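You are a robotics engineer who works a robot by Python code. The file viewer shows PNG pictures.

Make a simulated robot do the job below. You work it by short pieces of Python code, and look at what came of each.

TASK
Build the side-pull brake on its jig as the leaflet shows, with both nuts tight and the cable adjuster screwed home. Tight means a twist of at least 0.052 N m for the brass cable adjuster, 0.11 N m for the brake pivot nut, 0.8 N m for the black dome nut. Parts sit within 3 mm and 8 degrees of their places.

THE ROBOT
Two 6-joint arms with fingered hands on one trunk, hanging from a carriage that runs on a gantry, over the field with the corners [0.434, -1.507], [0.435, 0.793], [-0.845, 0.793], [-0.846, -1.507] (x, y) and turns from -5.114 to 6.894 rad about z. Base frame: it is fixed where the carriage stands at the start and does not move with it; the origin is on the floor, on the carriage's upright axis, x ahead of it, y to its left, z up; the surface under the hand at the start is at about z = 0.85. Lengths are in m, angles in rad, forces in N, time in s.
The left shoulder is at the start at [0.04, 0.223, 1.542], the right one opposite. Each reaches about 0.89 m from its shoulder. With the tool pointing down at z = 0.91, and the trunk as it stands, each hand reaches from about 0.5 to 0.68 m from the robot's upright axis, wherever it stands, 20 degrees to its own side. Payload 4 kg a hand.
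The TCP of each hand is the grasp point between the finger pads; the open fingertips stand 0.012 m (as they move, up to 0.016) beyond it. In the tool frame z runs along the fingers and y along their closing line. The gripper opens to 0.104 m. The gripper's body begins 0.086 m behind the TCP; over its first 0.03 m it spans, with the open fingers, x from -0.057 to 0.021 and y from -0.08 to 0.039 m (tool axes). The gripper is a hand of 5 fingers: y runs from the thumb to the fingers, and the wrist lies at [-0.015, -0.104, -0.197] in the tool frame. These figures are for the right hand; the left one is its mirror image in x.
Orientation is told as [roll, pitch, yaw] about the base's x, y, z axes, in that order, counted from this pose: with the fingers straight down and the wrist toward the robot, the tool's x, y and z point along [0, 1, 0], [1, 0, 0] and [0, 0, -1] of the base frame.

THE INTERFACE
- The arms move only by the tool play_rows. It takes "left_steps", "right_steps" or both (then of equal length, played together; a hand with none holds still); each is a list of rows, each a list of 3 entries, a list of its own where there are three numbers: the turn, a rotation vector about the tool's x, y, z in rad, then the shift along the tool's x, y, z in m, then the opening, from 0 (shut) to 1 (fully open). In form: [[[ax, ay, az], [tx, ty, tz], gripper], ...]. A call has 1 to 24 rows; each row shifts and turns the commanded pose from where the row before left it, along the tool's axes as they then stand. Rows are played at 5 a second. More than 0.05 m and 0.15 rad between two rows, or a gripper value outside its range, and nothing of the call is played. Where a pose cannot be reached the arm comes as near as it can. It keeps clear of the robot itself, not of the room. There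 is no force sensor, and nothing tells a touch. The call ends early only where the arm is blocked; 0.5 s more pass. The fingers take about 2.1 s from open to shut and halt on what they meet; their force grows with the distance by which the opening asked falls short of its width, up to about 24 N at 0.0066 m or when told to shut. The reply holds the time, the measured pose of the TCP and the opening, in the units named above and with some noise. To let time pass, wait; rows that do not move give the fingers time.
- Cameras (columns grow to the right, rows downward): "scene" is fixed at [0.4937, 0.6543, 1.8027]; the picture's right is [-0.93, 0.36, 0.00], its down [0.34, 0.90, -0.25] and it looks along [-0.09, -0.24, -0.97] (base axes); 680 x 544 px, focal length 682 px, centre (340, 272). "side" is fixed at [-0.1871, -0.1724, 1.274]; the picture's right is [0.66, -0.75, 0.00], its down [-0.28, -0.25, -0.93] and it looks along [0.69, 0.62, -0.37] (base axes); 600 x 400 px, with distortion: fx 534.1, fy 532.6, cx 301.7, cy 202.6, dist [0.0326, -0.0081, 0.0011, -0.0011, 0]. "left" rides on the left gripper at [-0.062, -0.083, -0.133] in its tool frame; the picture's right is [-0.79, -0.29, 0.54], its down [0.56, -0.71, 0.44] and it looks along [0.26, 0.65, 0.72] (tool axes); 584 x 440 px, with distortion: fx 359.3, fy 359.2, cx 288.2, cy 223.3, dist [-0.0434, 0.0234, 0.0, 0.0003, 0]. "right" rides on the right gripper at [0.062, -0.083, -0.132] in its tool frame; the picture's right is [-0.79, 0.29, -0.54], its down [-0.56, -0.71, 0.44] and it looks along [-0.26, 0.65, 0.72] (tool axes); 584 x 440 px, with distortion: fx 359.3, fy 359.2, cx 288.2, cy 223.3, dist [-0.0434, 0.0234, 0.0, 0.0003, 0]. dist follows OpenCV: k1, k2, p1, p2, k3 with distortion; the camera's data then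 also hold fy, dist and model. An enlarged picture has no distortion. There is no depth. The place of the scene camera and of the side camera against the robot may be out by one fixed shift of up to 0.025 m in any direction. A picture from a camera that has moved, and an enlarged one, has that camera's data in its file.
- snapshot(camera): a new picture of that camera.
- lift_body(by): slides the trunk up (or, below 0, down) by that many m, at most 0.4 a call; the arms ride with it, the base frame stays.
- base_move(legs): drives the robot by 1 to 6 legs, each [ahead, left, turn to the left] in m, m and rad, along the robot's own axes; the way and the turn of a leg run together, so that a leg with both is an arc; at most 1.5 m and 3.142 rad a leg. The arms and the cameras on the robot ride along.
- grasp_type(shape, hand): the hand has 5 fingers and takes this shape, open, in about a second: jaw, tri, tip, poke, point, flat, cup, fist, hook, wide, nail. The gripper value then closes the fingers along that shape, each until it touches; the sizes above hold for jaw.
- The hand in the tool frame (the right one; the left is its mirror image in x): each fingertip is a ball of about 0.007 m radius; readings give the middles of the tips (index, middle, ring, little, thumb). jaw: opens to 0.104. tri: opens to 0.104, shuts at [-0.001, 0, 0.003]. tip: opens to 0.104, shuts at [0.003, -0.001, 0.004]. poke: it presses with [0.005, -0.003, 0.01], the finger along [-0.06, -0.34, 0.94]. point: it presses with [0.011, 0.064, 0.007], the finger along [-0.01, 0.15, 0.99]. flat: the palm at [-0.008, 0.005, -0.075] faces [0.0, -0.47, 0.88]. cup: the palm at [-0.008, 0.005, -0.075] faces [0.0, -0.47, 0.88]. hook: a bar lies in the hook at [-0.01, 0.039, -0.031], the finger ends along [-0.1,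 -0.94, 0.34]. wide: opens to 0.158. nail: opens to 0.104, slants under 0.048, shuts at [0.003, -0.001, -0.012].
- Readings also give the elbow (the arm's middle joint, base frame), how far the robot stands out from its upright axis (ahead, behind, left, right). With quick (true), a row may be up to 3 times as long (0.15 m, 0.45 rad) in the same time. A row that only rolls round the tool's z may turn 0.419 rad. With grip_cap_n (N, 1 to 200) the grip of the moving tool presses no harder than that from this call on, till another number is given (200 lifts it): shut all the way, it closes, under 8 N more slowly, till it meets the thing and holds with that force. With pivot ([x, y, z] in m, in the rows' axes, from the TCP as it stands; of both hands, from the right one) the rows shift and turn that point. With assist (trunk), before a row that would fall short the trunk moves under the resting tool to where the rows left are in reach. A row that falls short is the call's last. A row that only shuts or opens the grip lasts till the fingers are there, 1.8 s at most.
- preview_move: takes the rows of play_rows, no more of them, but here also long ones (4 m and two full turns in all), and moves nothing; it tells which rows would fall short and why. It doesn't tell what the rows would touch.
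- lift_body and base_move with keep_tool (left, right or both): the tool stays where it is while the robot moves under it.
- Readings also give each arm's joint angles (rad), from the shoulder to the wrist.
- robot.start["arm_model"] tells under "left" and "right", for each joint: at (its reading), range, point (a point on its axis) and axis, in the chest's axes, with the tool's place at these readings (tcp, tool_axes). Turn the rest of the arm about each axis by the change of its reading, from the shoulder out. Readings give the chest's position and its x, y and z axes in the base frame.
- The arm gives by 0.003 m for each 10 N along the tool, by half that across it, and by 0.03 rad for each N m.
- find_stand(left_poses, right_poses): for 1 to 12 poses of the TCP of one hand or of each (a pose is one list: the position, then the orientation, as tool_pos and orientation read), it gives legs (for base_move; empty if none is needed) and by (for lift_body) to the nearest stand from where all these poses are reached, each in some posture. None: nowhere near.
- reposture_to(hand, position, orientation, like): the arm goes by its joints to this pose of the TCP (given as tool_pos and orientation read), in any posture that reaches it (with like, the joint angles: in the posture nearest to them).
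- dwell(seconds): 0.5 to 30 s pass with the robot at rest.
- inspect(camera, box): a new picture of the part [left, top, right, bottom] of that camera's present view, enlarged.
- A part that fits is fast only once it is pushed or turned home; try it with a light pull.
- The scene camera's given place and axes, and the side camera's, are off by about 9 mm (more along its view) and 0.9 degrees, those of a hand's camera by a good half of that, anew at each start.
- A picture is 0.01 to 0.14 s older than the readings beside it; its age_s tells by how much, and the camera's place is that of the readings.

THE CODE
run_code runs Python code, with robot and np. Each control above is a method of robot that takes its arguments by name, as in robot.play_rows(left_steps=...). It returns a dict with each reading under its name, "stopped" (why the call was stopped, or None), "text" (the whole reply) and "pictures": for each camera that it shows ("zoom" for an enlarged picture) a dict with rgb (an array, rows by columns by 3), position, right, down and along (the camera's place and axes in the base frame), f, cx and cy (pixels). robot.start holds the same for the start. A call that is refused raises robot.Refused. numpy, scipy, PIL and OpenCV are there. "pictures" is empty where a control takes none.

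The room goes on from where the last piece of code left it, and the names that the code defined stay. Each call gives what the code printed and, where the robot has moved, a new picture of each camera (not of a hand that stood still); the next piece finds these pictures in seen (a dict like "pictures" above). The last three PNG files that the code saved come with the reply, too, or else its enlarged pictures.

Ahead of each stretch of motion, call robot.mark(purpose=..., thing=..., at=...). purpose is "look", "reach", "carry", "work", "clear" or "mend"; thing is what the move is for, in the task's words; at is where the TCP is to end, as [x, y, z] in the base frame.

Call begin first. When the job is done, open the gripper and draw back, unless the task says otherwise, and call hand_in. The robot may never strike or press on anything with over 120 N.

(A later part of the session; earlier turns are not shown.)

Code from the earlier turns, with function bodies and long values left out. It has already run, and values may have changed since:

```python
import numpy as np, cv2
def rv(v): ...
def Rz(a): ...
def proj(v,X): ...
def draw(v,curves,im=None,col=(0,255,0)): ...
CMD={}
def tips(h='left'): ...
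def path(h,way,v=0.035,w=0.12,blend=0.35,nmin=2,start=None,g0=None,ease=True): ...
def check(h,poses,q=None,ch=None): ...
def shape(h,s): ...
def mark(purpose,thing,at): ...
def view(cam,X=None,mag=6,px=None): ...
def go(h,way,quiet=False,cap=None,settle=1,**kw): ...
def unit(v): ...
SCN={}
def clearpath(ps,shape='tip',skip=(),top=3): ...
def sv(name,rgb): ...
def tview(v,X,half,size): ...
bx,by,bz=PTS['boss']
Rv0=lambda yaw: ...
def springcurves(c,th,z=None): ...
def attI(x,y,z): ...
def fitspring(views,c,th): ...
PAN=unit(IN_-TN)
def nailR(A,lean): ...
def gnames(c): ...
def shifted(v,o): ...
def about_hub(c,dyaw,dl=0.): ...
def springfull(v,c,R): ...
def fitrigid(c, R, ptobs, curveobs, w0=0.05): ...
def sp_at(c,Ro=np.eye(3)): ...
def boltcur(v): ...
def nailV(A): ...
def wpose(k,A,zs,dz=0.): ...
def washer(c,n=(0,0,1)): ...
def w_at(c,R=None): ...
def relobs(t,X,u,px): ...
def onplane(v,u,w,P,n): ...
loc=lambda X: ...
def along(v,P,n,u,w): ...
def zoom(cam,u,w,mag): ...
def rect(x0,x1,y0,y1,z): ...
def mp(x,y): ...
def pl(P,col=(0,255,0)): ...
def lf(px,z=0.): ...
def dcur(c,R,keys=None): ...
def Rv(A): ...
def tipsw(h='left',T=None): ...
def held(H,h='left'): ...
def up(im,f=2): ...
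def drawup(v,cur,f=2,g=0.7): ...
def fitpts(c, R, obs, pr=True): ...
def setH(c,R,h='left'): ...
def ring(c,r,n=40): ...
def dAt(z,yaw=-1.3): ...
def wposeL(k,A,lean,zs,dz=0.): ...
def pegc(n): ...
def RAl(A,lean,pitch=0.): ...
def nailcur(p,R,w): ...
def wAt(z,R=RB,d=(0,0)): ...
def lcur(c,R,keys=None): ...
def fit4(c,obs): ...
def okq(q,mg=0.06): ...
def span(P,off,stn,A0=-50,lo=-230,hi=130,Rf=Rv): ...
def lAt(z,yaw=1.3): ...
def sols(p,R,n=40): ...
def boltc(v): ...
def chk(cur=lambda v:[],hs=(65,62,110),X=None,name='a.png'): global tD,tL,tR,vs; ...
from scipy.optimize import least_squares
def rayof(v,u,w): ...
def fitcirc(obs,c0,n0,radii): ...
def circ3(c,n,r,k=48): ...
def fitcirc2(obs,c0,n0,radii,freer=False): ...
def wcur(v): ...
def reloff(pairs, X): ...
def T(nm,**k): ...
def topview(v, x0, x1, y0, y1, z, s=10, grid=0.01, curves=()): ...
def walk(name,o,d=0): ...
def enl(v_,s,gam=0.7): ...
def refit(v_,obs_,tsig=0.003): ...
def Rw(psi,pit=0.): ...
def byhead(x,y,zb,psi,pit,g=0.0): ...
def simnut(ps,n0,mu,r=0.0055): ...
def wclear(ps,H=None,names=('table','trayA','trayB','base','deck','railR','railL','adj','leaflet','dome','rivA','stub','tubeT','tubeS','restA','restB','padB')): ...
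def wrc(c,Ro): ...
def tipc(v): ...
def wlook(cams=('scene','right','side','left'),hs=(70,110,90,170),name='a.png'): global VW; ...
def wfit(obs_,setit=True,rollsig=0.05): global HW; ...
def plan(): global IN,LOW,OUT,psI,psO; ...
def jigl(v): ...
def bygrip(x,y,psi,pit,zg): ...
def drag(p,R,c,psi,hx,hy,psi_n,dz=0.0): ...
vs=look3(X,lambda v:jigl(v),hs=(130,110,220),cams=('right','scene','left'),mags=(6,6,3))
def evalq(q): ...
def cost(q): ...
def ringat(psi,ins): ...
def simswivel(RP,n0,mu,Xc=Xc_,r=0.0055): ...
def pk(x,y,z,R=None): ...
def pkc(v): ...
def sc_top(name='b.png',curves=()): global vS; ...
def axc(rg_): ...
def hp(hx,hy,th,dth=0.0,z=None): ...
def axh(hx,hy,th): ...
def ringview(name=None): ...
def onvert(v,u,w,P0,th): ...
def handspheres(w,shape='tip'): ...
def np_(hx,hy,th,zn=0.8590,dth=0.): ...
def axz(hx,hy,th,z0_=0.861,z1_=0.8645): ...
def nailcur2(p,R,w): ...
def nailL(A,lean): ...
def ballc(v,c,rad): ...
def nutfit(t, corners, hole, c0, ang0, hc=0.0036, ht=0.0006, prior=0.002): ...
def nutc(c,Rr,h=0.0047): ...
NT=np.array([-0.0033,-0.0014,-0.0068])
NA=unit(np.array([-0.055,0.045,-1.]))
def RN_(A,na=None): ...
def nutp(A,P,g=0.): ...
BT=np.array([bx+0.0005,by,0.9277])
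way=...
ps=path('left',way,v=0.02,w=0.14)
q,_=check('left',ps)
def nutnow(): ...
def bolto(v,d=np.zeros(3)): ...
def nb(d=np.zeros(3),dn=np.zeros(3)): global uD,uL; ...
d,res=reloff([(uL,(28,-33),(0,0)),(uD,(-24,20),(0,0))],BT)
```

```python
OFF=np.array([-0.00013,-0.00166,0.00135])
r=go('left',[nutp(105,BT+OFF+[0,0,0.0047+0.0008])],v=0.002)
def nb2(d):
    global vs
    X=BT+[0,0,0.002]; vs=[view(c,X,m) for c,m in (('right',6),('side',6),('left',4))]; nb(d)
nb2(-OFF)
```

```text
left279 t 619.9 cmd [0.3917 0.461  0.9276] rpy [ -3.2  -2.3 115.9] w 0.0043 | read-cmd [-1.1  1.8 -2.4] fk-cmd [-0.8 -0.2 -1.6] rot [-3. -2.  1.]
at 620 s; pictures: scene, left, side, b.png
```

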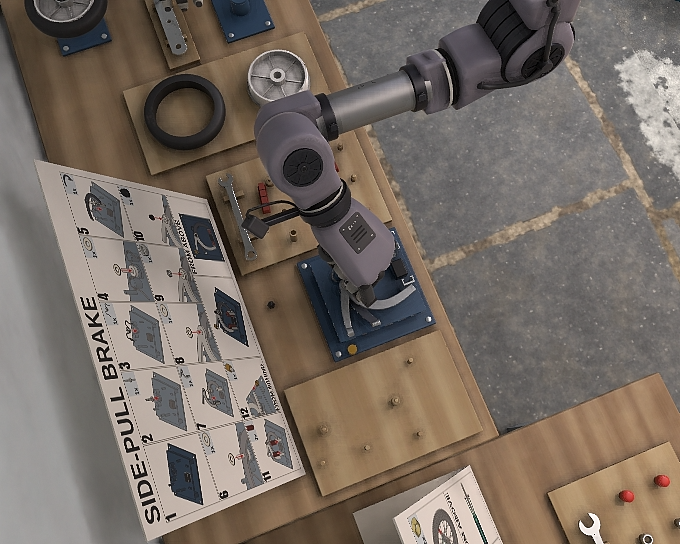

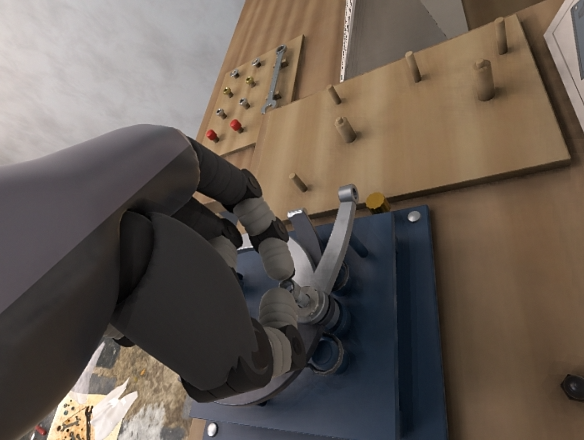

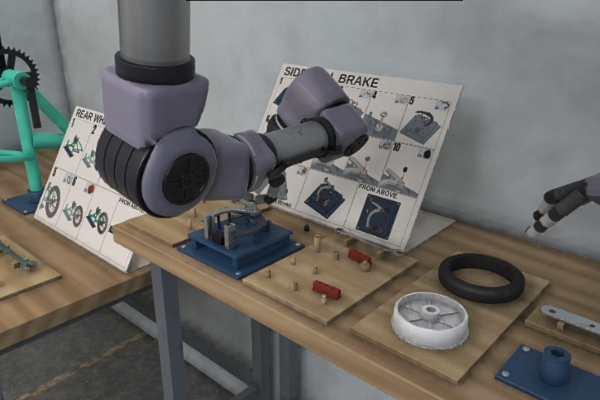

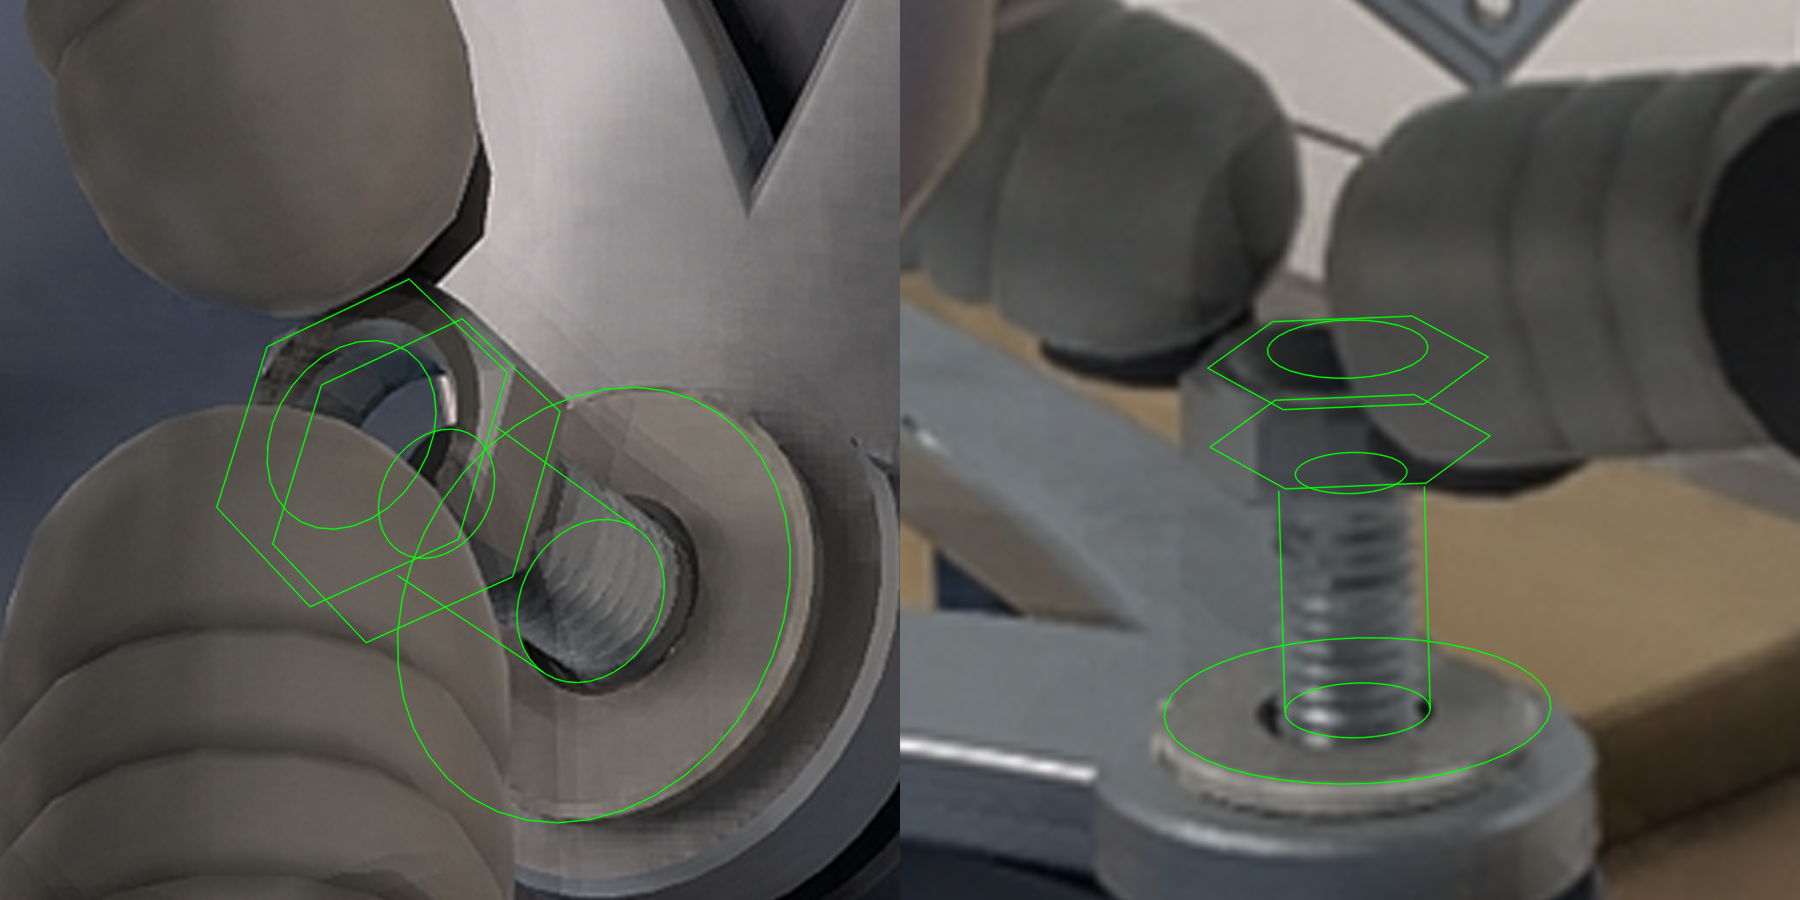

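```python
d,res=reloff([(uL,(-14,-7),(0,0)),(uD,(-18,5),(0,0))],BT); print(d,res)
OFF=OFF-d/1000*[1,1,0]; print(OFF)
r=go('left',[nutp(105,BT+OFF+[0,0,0.0047-0.0003])],v=0.002)
nb2(-OFF)
```

```text
[-0.6839  0.3617 -0.1202] [-0. -0.  0.  0.]
[ 0.0006 -0.002   0.0014]
left280 t 621.2 cmd [0.3924 0.4606 0.9265] rpy [ -3.2  -2.3 115.9] w 0.0 | read-cmd [-1.5  2.8 -1.5] fk-cmd [-0.2  0.  -1.1] rot [-4. -3.  2.]
at 622 s; pictures: scene, left, side, b.png
```

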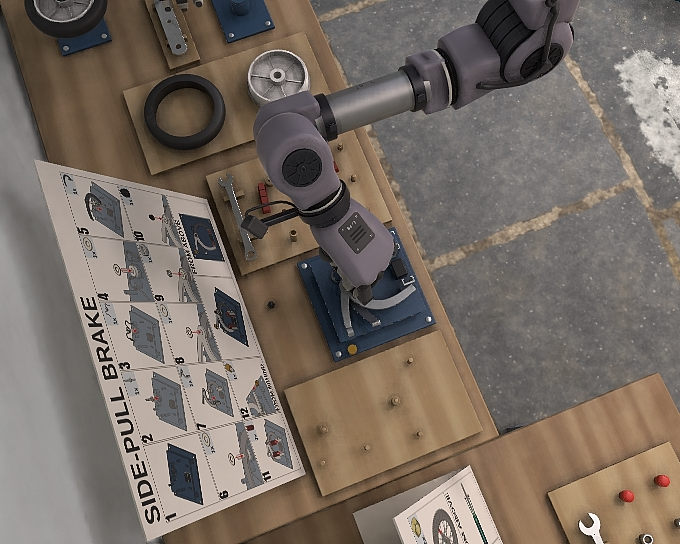

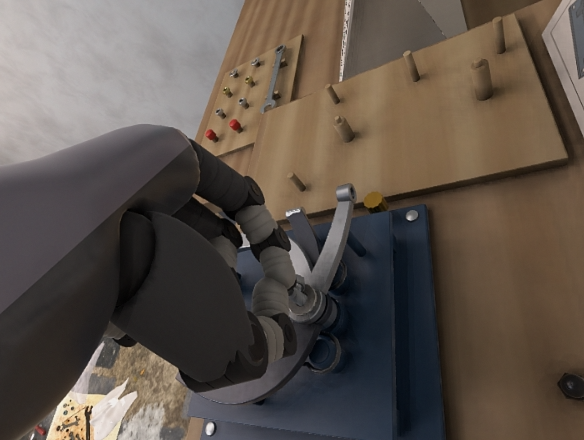

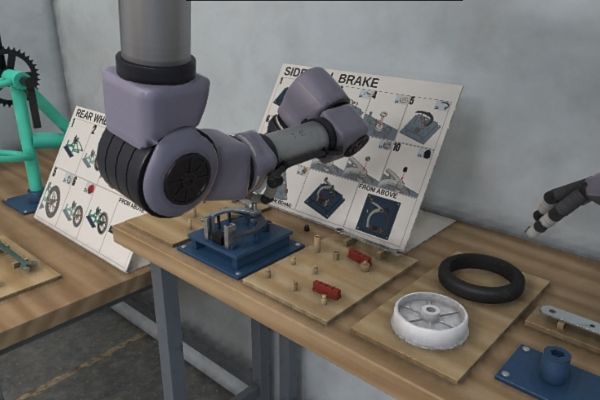

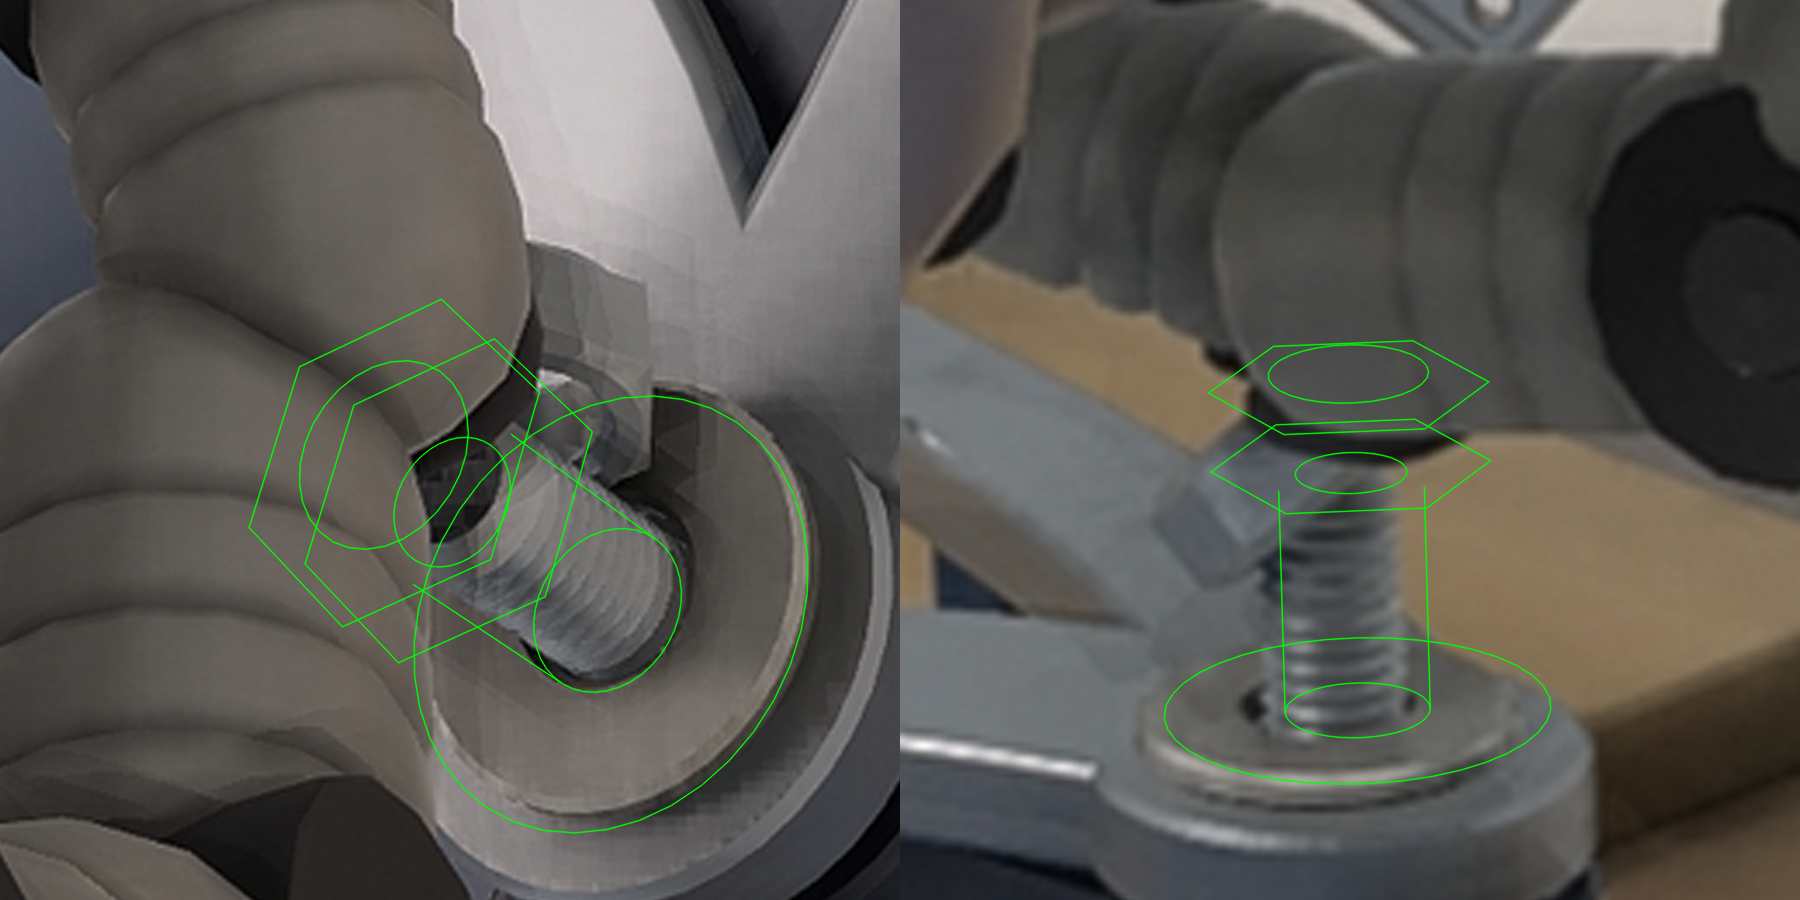

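```python
X=BT+[0,0.005,-0.004]
vs=[view(c,X,m) for c,m in (('right',6),('side',6),('left',6),('scene',6))]
uR,uD,uL,uS=[tview(v,X,h_,900) for v,h_ in zip(vs,(70,65,170,80))]
sv('a.png',np.vstack([np.hstack([draw(uR,[]),draw(uD,[])]),np.hstack([draw(uL,[]),draw(uS,[])])]))
print(tips('left')[[0,4]], tipsw('left')[[0,4]])
```

```text
[[-0.0065  0.0027 -0.0132]
 [ 0.     -0.0073 -0.0138]] [[0.3967 0.465  0.9402]
 [0.3952 0.4532 0.94  ]]
at 622 s; pictures: a.png
```

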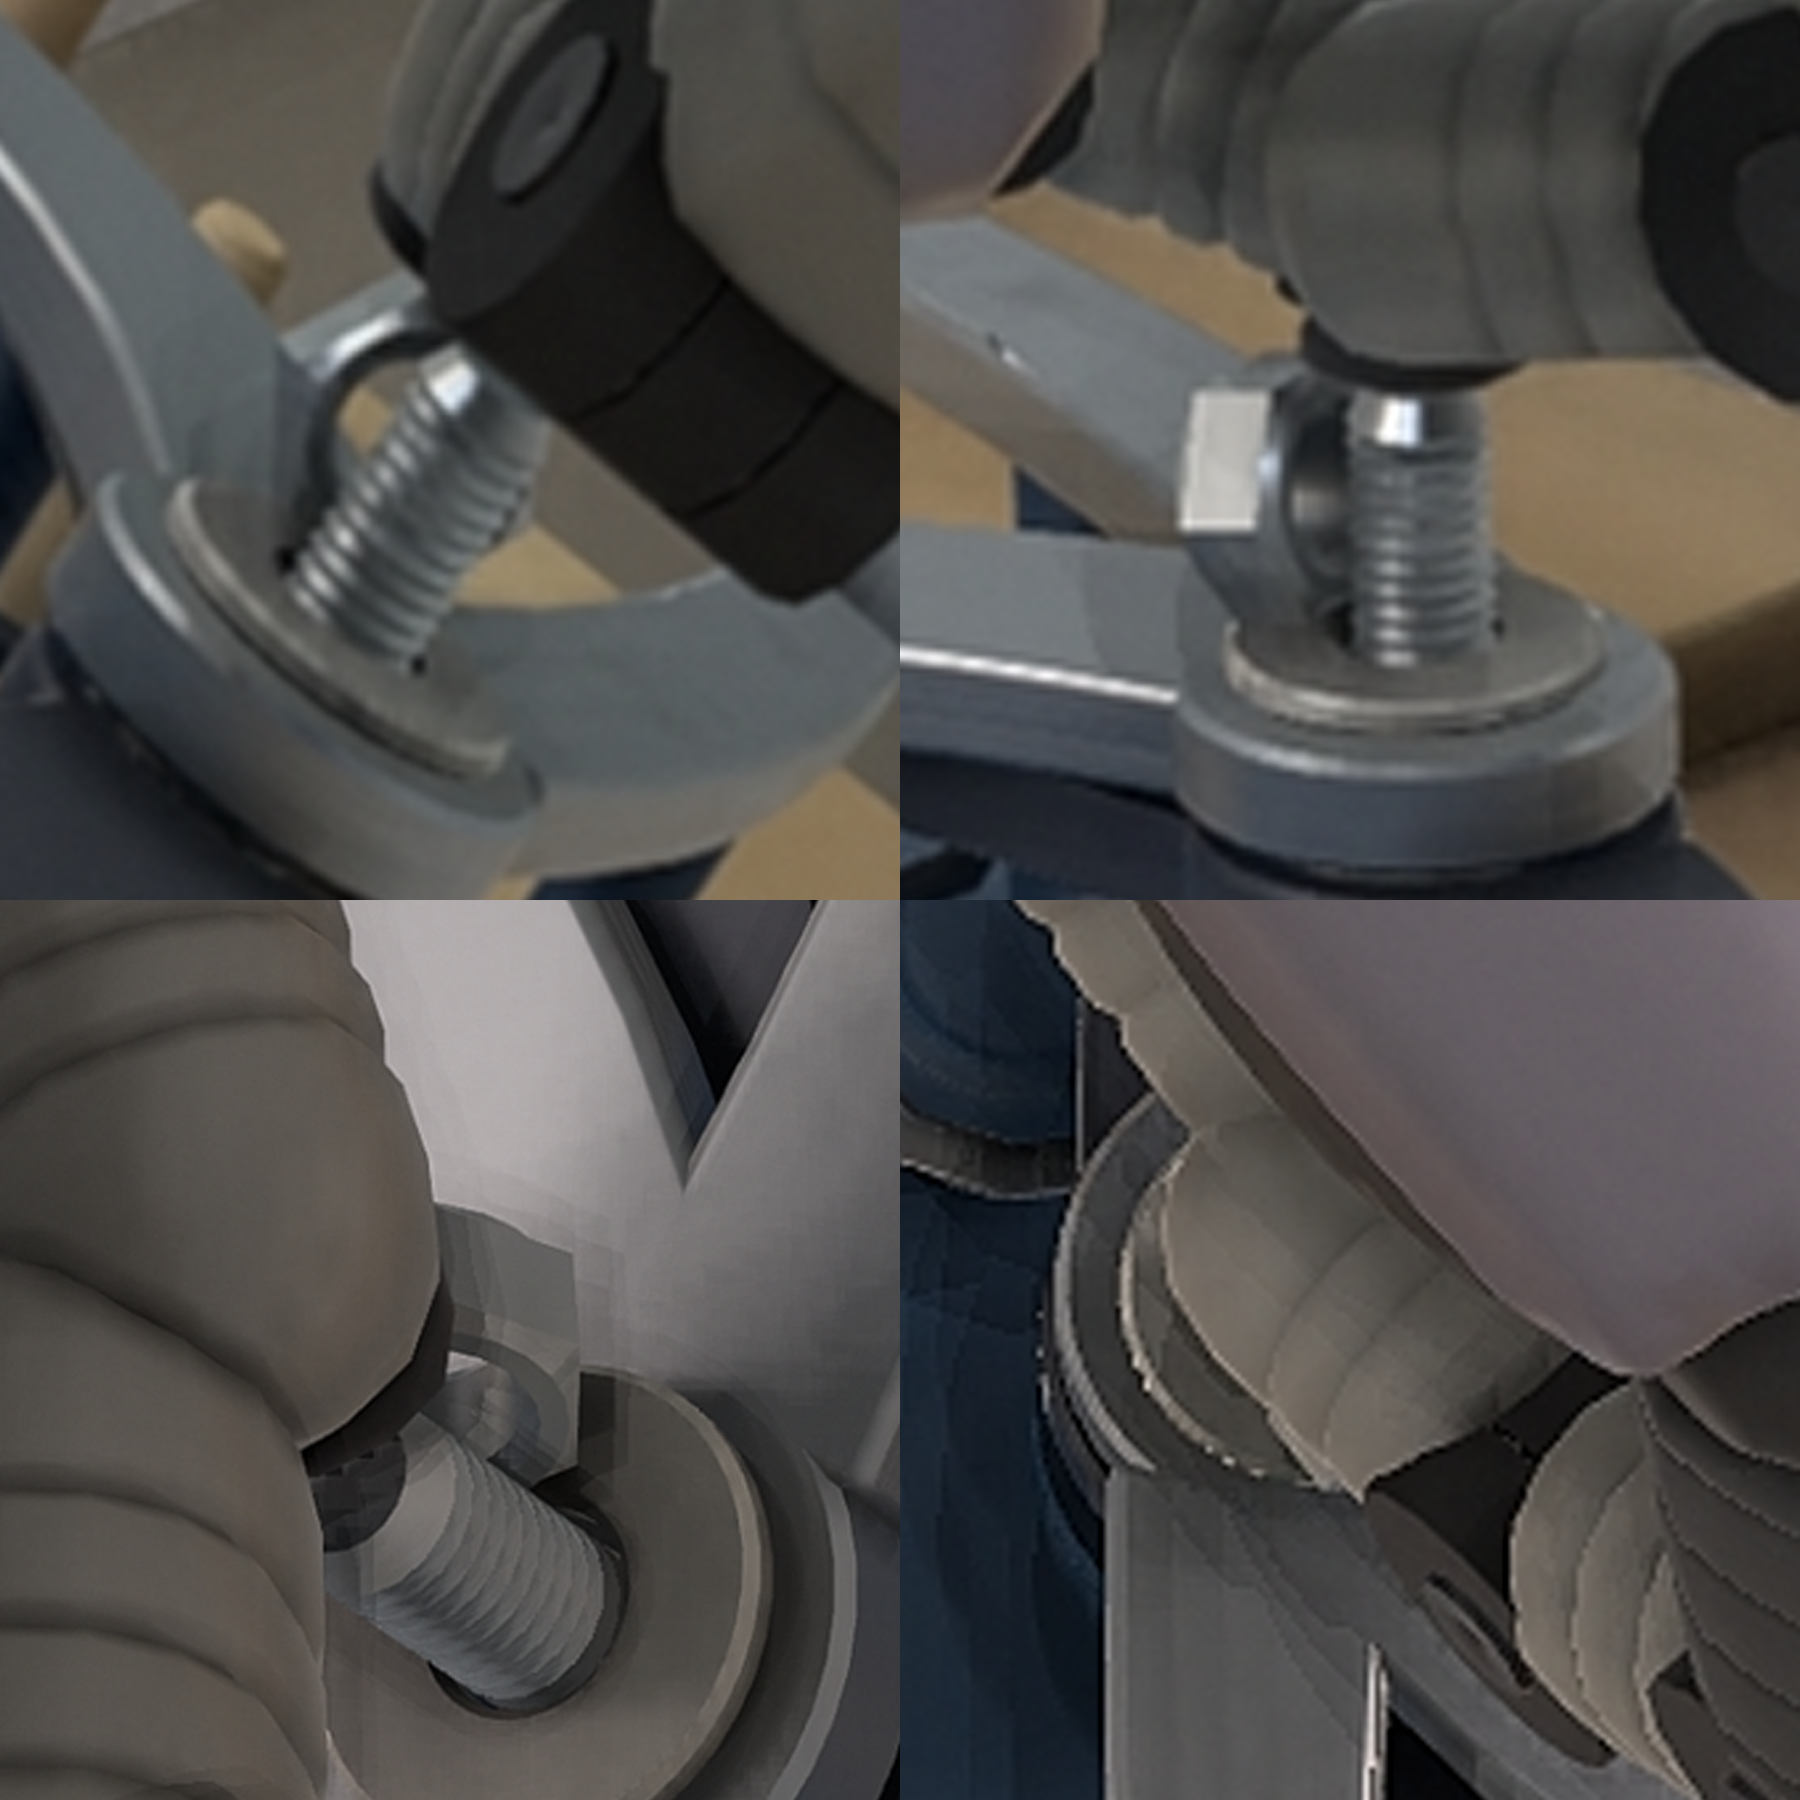

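```python
def nutm(c,Rr,h=0.0047,ch=0.0007):
    hx=lambda z:np.array([c+Rr@[0.00577*np.cos(k*np.pi/3),0.00577*np.sin(k*np.pi/3),z] for k in range(7)])
    a,b=hx(h/2-ch),hx(-h/2+ch)
    return [a,b,np.array([c+Rr@[0.0039*np.cos(t),0.0039*np.sin(t),h/2] for t in np.linspace(0,6.29,30)])]+[np.array([a[k],b[k]]) for k in range(6)]
def shown(c,Rr,dl=np.zeros(3)):
    sv('a.png',np.vstack([np.hstack([draw(uR,nutm(c,Rr)+bolto(uR)),draw(uD,nutm(c,Rr)+bolto(uD))]),np.hstack([draw(uL,nutm(c+dl,Rr)+bolto(uL,dl)),draw(uS,nutm(c,Rr))])]))
cE=np.array([bx+0.0005,by+0.006,0.9228]); RE=np.c_[[0,0,1.],[-1.,0,0],[0,-1.,0]]
print(np.linalg.det(RE))
shown(cE,RE,OFF)
```

```text
1.0
at 622 s; pictures: a.png
```

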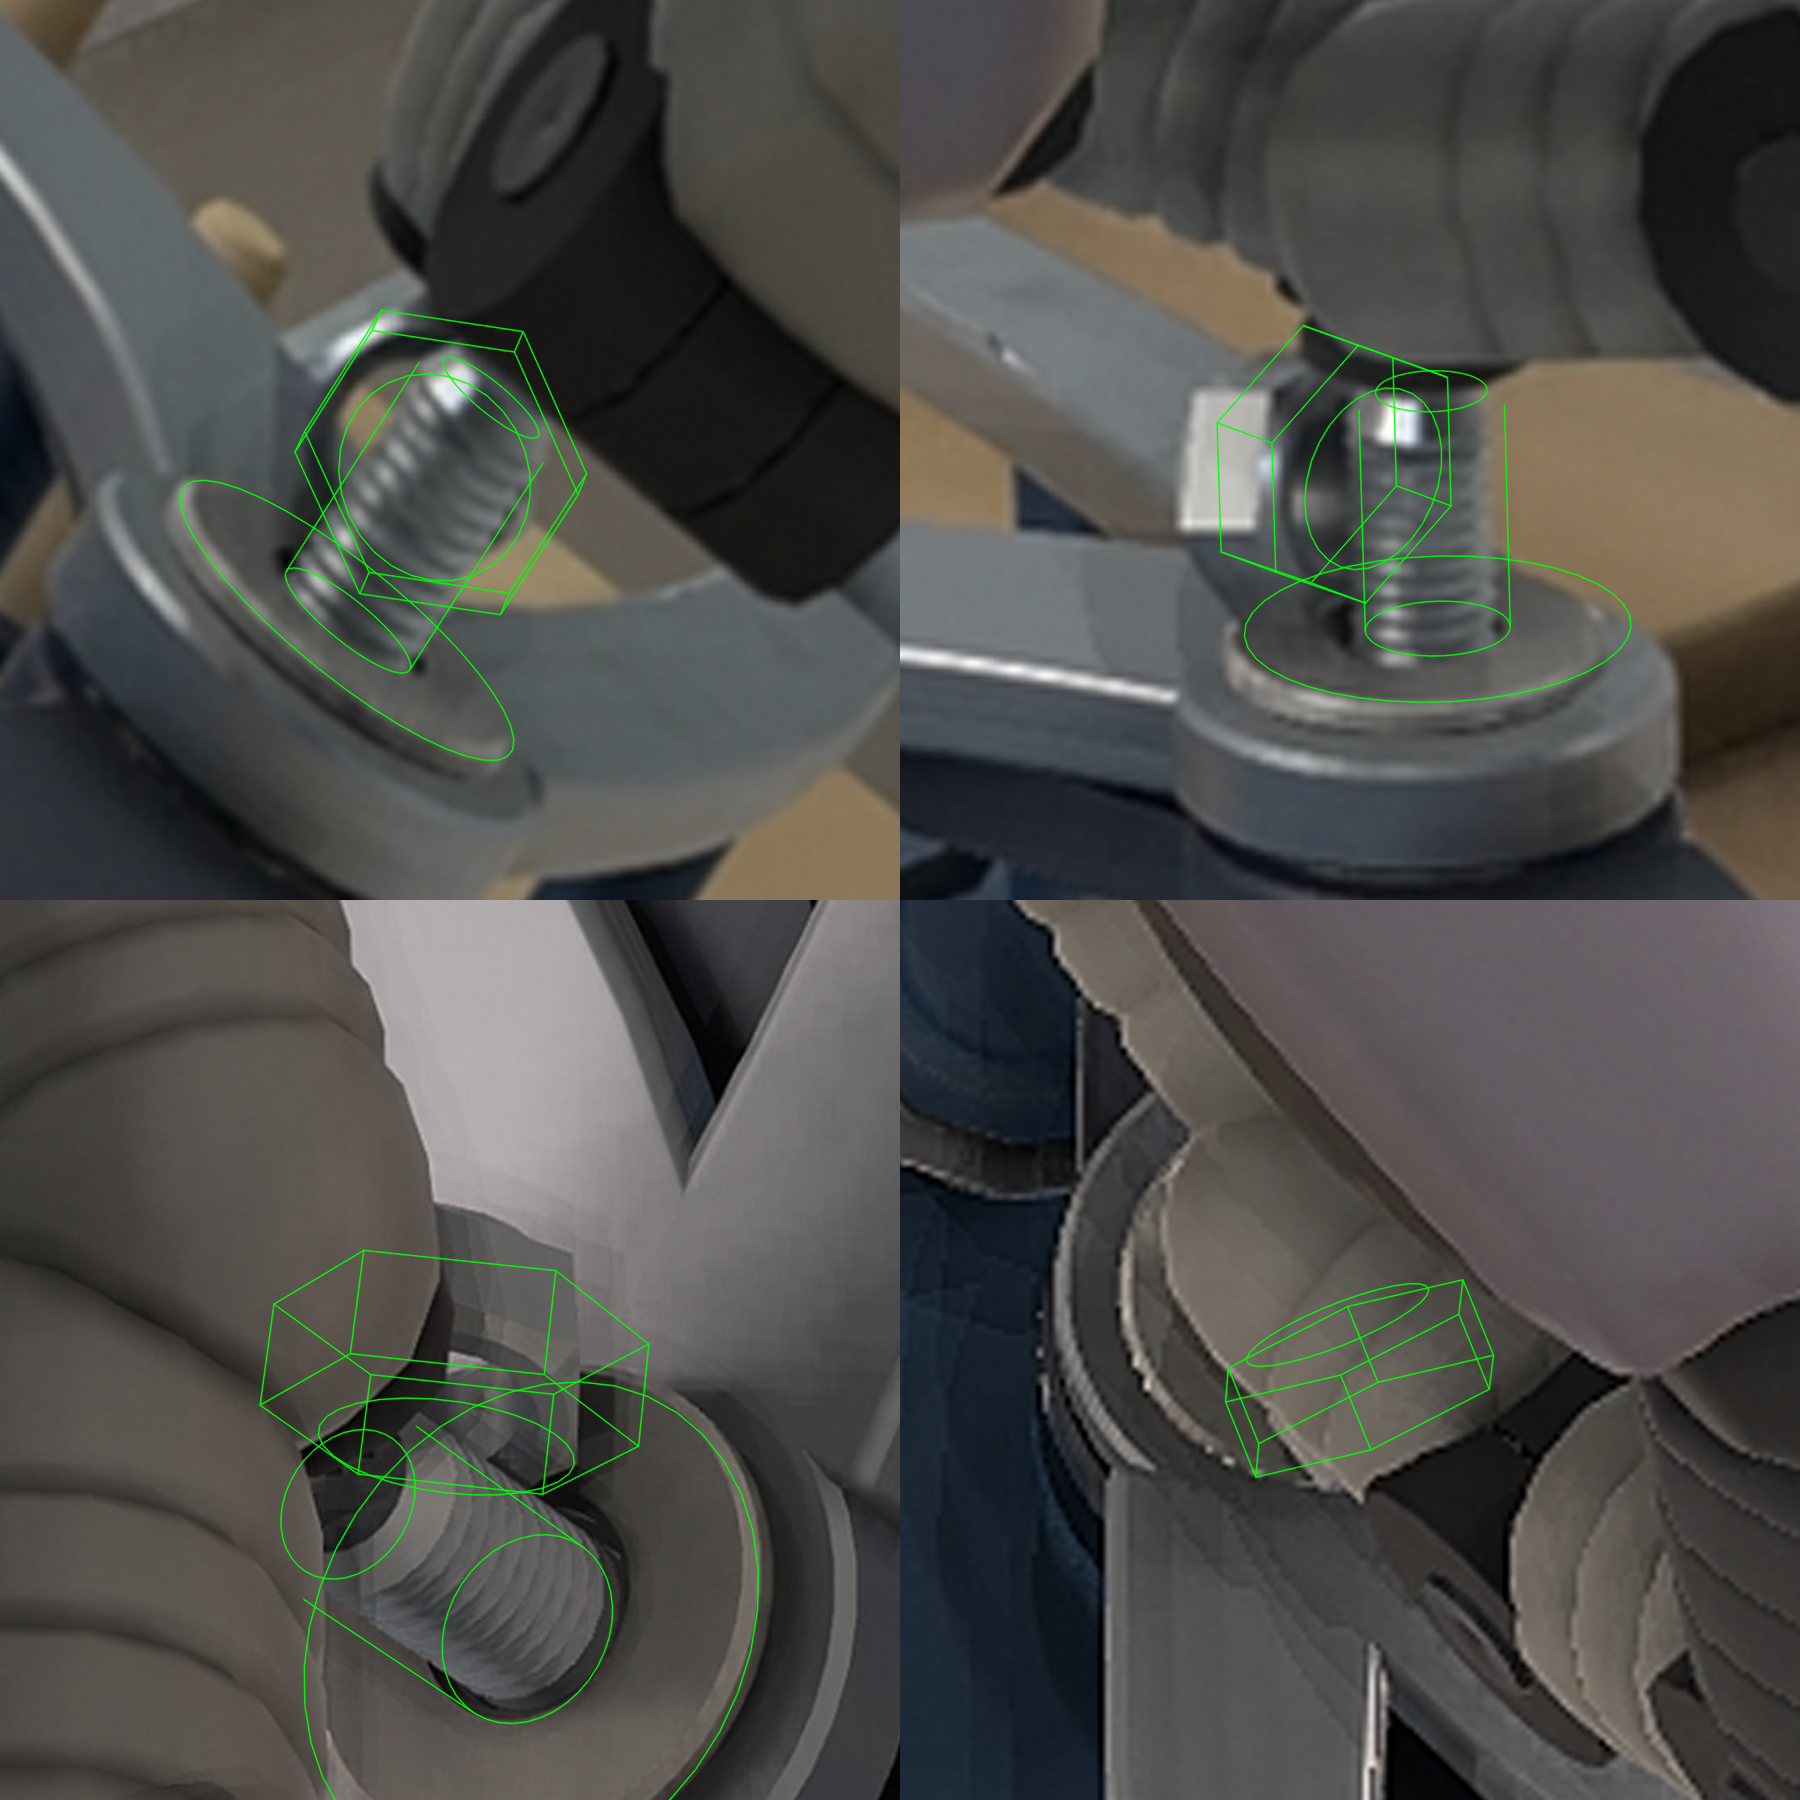

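```python
def cor(c,Rr,k,s,h=0.0047,ch=0.0007): return c+Rr@[0.00577*np.cos(k*np.pi/3),0.00577*np.sin(k*np.pi/3),s*(h/2-ch)]
RE0=np.c_[[1.,0,0],[0,0,1.],[0,-1.,0]]; print(np.linalg.det(RE0))  # k=0:+x, k=1,2: top, k=3:-x ; +z face toward the bolt
dD=np.array([-0.0002,0.0003,0]); 
ob=[(uD,2,-1,293,390,dD),(uD,2,1,372,390,dD),(uD,3,1,357,530,dD),(uD,3,-1,282,530,dD),(uL,0,-1,572,353,OFF+[0,0.0004,0]),(uL,0,1,580,500,OFF+[0,0.0004,0])]
def f(x):
    c=cE+x[:3]; Rr=rv(x[3:])@RE0
    return np.r_[np.concatenate([(np.array(proj(v,cor(c+dl,Rr,k,s)))-[u,w])/8 for v,k,s,u,w,dl in ob[:4]]),x[3:5]/0.05,(c[2]-0.9221)/0.0005,(np.hypot(c[0]-bx,c[1]-by)-0.0058)/0.001]
s=least_squares(f,np.zeros(6),x_scale=[.001]*3+[.05]*3); cE1=cE+s.x[:3]; RE1=rv(s.x[3:])@RE0
print(s.fun.round(1),cE1,np.degrees(s.x[3:]))
shown(cE1,RE1,OFF+[0,0.0003,0])
```

```text
1.0
[ 0.5  0.   0.1  0.6 -0.   0.3 -0.1 -0.3 -0.8  0.1  0.9  1.4] [0.3926 0.4693 0.9225] [-2.1695  0.2907 27.9606]
at 622 s; pictures: a.png
```

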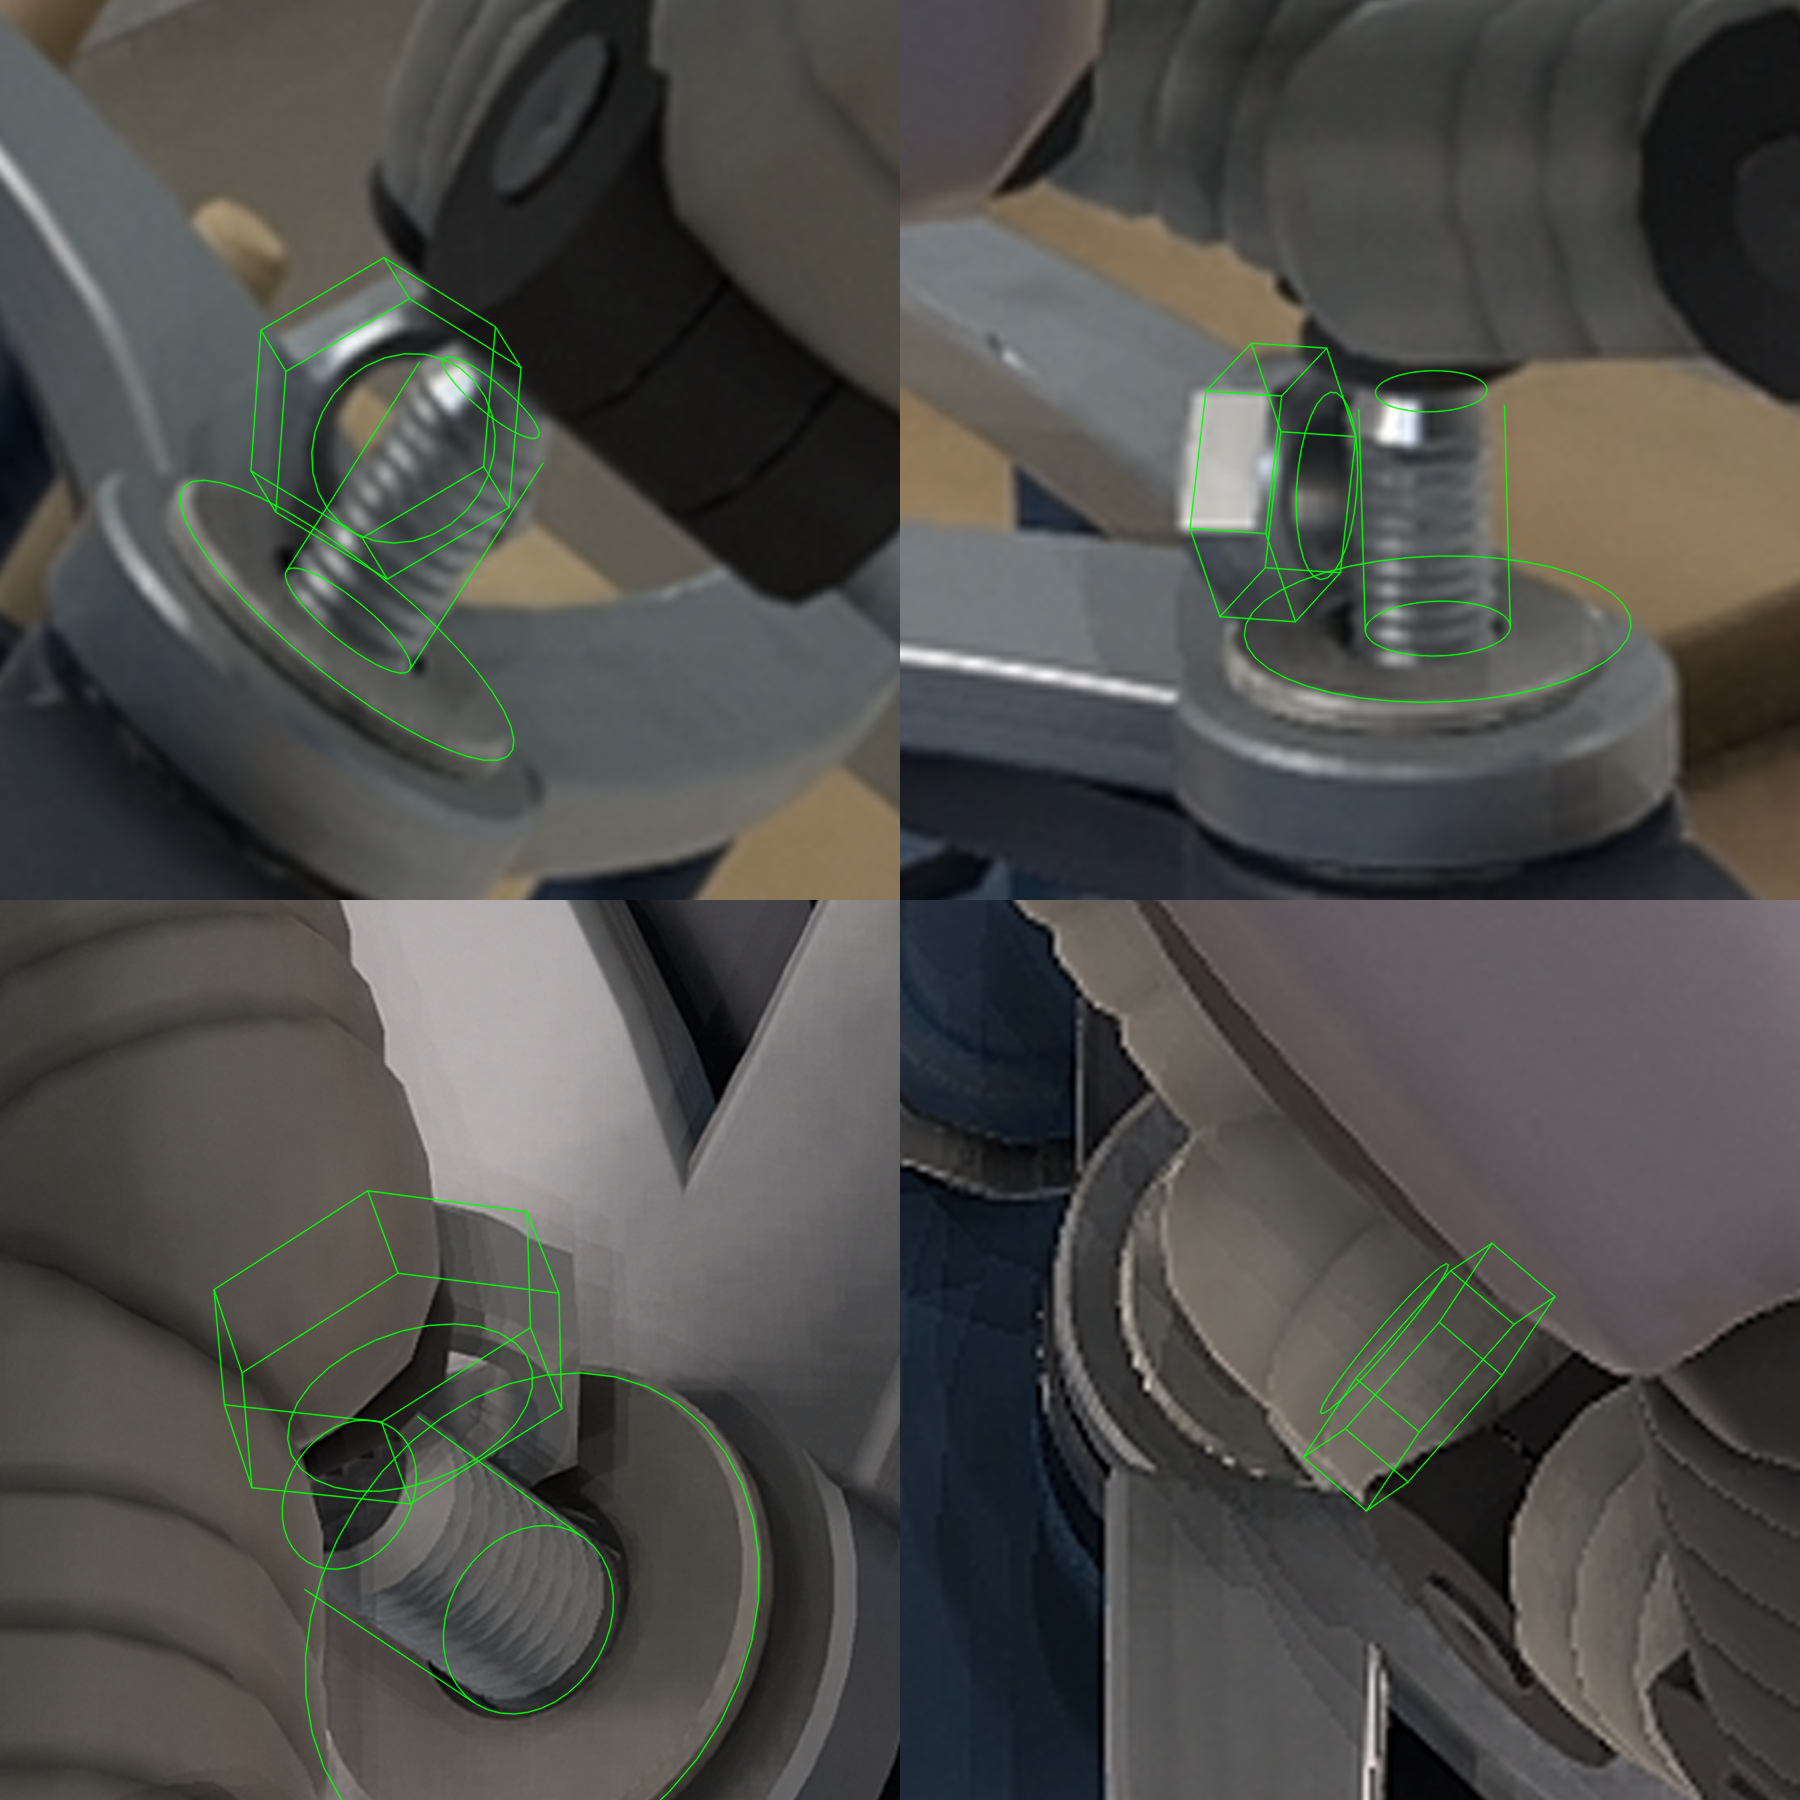

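```python
vLw=view('left',BT+[0,0.005,-0.01],2.5)
cur=[ring(BT+OFF-[0,0,0.0122],0.008),ring(np.array([0.3930,0.4682,0.9155])+OFF+0.0073*np.array([np.cos(np.radians(112)),np.sin(np.radians(112)),0]),0.0055)]
im1=topview(vLw,0.36,0.43,0.43,0.51,0.9155+OFF[2],11,curves=cur)
cur=[ring(BT-[0,0,0.0122],0.008),ring(np.array([0.3930,0.4682,0.9155])+0.0073*np.array([np.cos(np.radians(112)),np.sin(np.radians(112)),0]),0.0055)]
vSw=view('scene',BT,5)
im2=topview(vSw,0.36,0.43,0.43,0.51,0.9155,11,curves=cur)
sv('a.png',np.hstack([im1,im2]))
for k in ['hub','lt0','lt1','lt2','lev','dkt','dkt2']: print(k,SCN[k])
```

```text
hub ('cyl', np.float64(0.3947433014447891), np.float64(0.46238801725039974), 0.0103, 0.9155)
lt0 ('cap', array([0.3947, 0.4624, 0.911 ]), array([0.3907, 0.4744, 0.911 ]), 0.0062)
lt1 ('cap', array([0.3907, 0.4744, 0.911 ]), array([0.3837, 0.4874, 0.911 ]), 0.0062)
lt2 ('cap', array([0.3837, 0.4874, 0.911 ]), array([0.3747, 0.4974, 0.911 ]), 0.0062)
lev ('cap', array([0.3947, 0.4724, 0.9115]), array([0.4147, 0.5184, 0.9115]), 0.005)
dkt ('cap', array([0.3947, 0.4624, 0.9035]), array([0.3907, 0.4934, 0.9035]), 0.006)
dkt2 ('cap', array([0.3907, 0.4934, 0.9035]), array([0.3757, 0.5244, 0.9035]), 0.006)
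at 622 s; pictures: a.png
```

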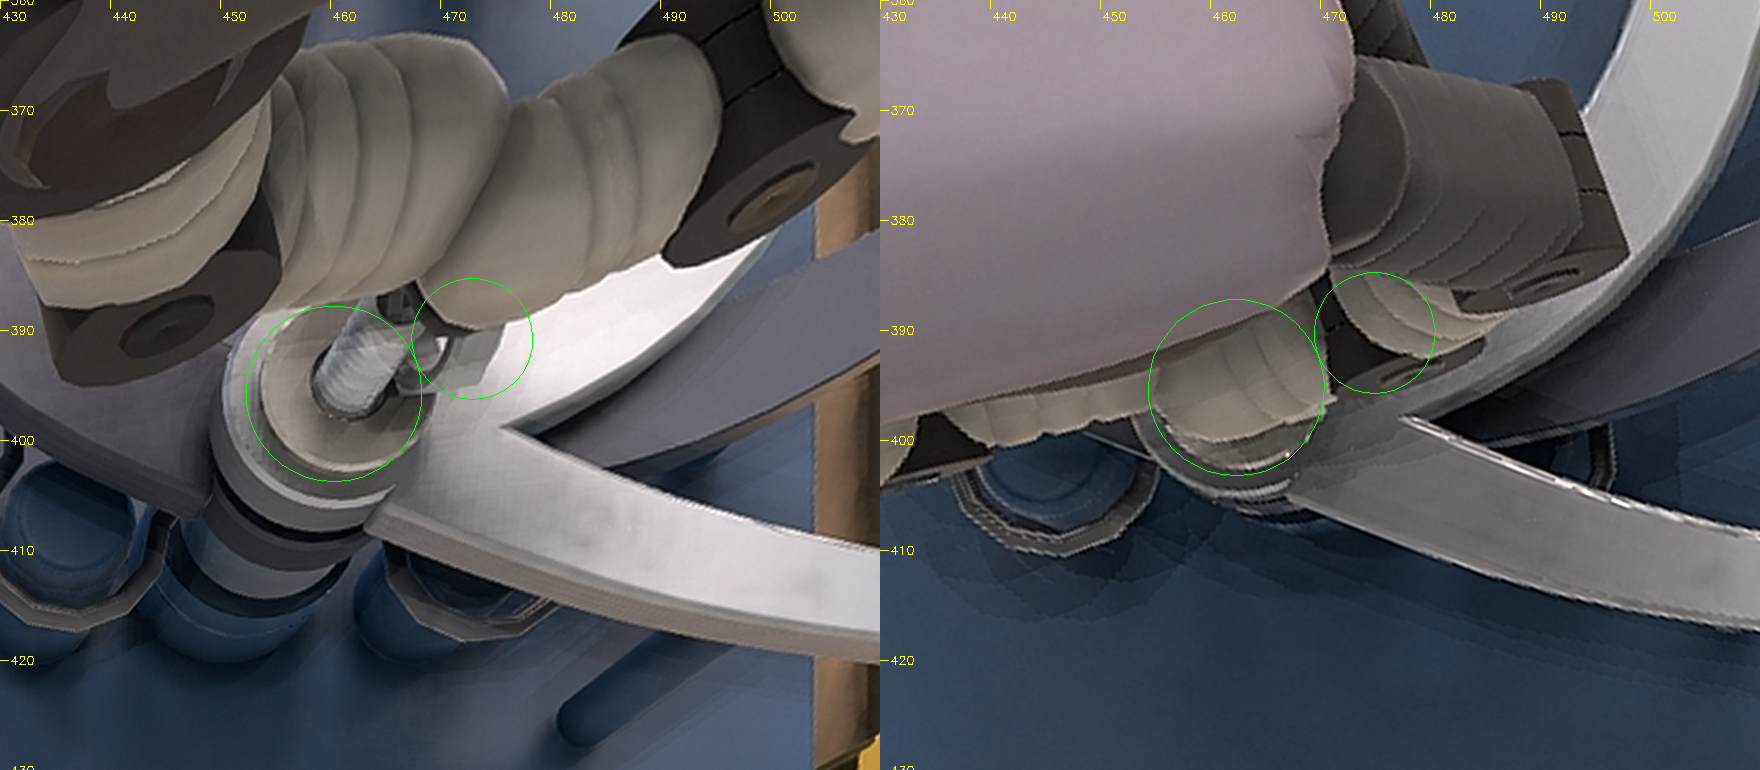

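```python
p0,R0_=CMD['left']
R1=Rv(70); p1=np.array([0.385,0.435,0.975])
mark('mend','pivot nut',p1)
way=[(p0+[0,0,0.008],R0_,0.),(p0+[0,-0.003,0.025],R0_,0.),(p1,R1,0.)]
r=go('left',way,v=0.015,w=0.12,cap=200)
r=shape('left','tip')
X=np.array([0.393,0.468,0.922])
vs=[view(c,X,m) for c,m in (('right',6),('side',6),('left',6),('scene',6))]
uR,uD,uL,uS=[tview(v,X,h_,900) for v,h_ in zip(vs,(70,65,140,55))]
cE1=np.array([0.3930,0.4682,0.9221]); RE1=Rz(np.radians(22))@RE0
shown(cE1,RE1)
```

```text
left281 t 625.3 cmd [0.385 0.435 0.975] rpy [ 0.   0.1 70.4] w 0.0 | read-cmd [-2.1  1.5 -2. ] fk-cmd [-0.4 -0.2 -1.2] rot [-2.  1.  6.]
at 629 s; pictures: scene, left, side, a.png
```

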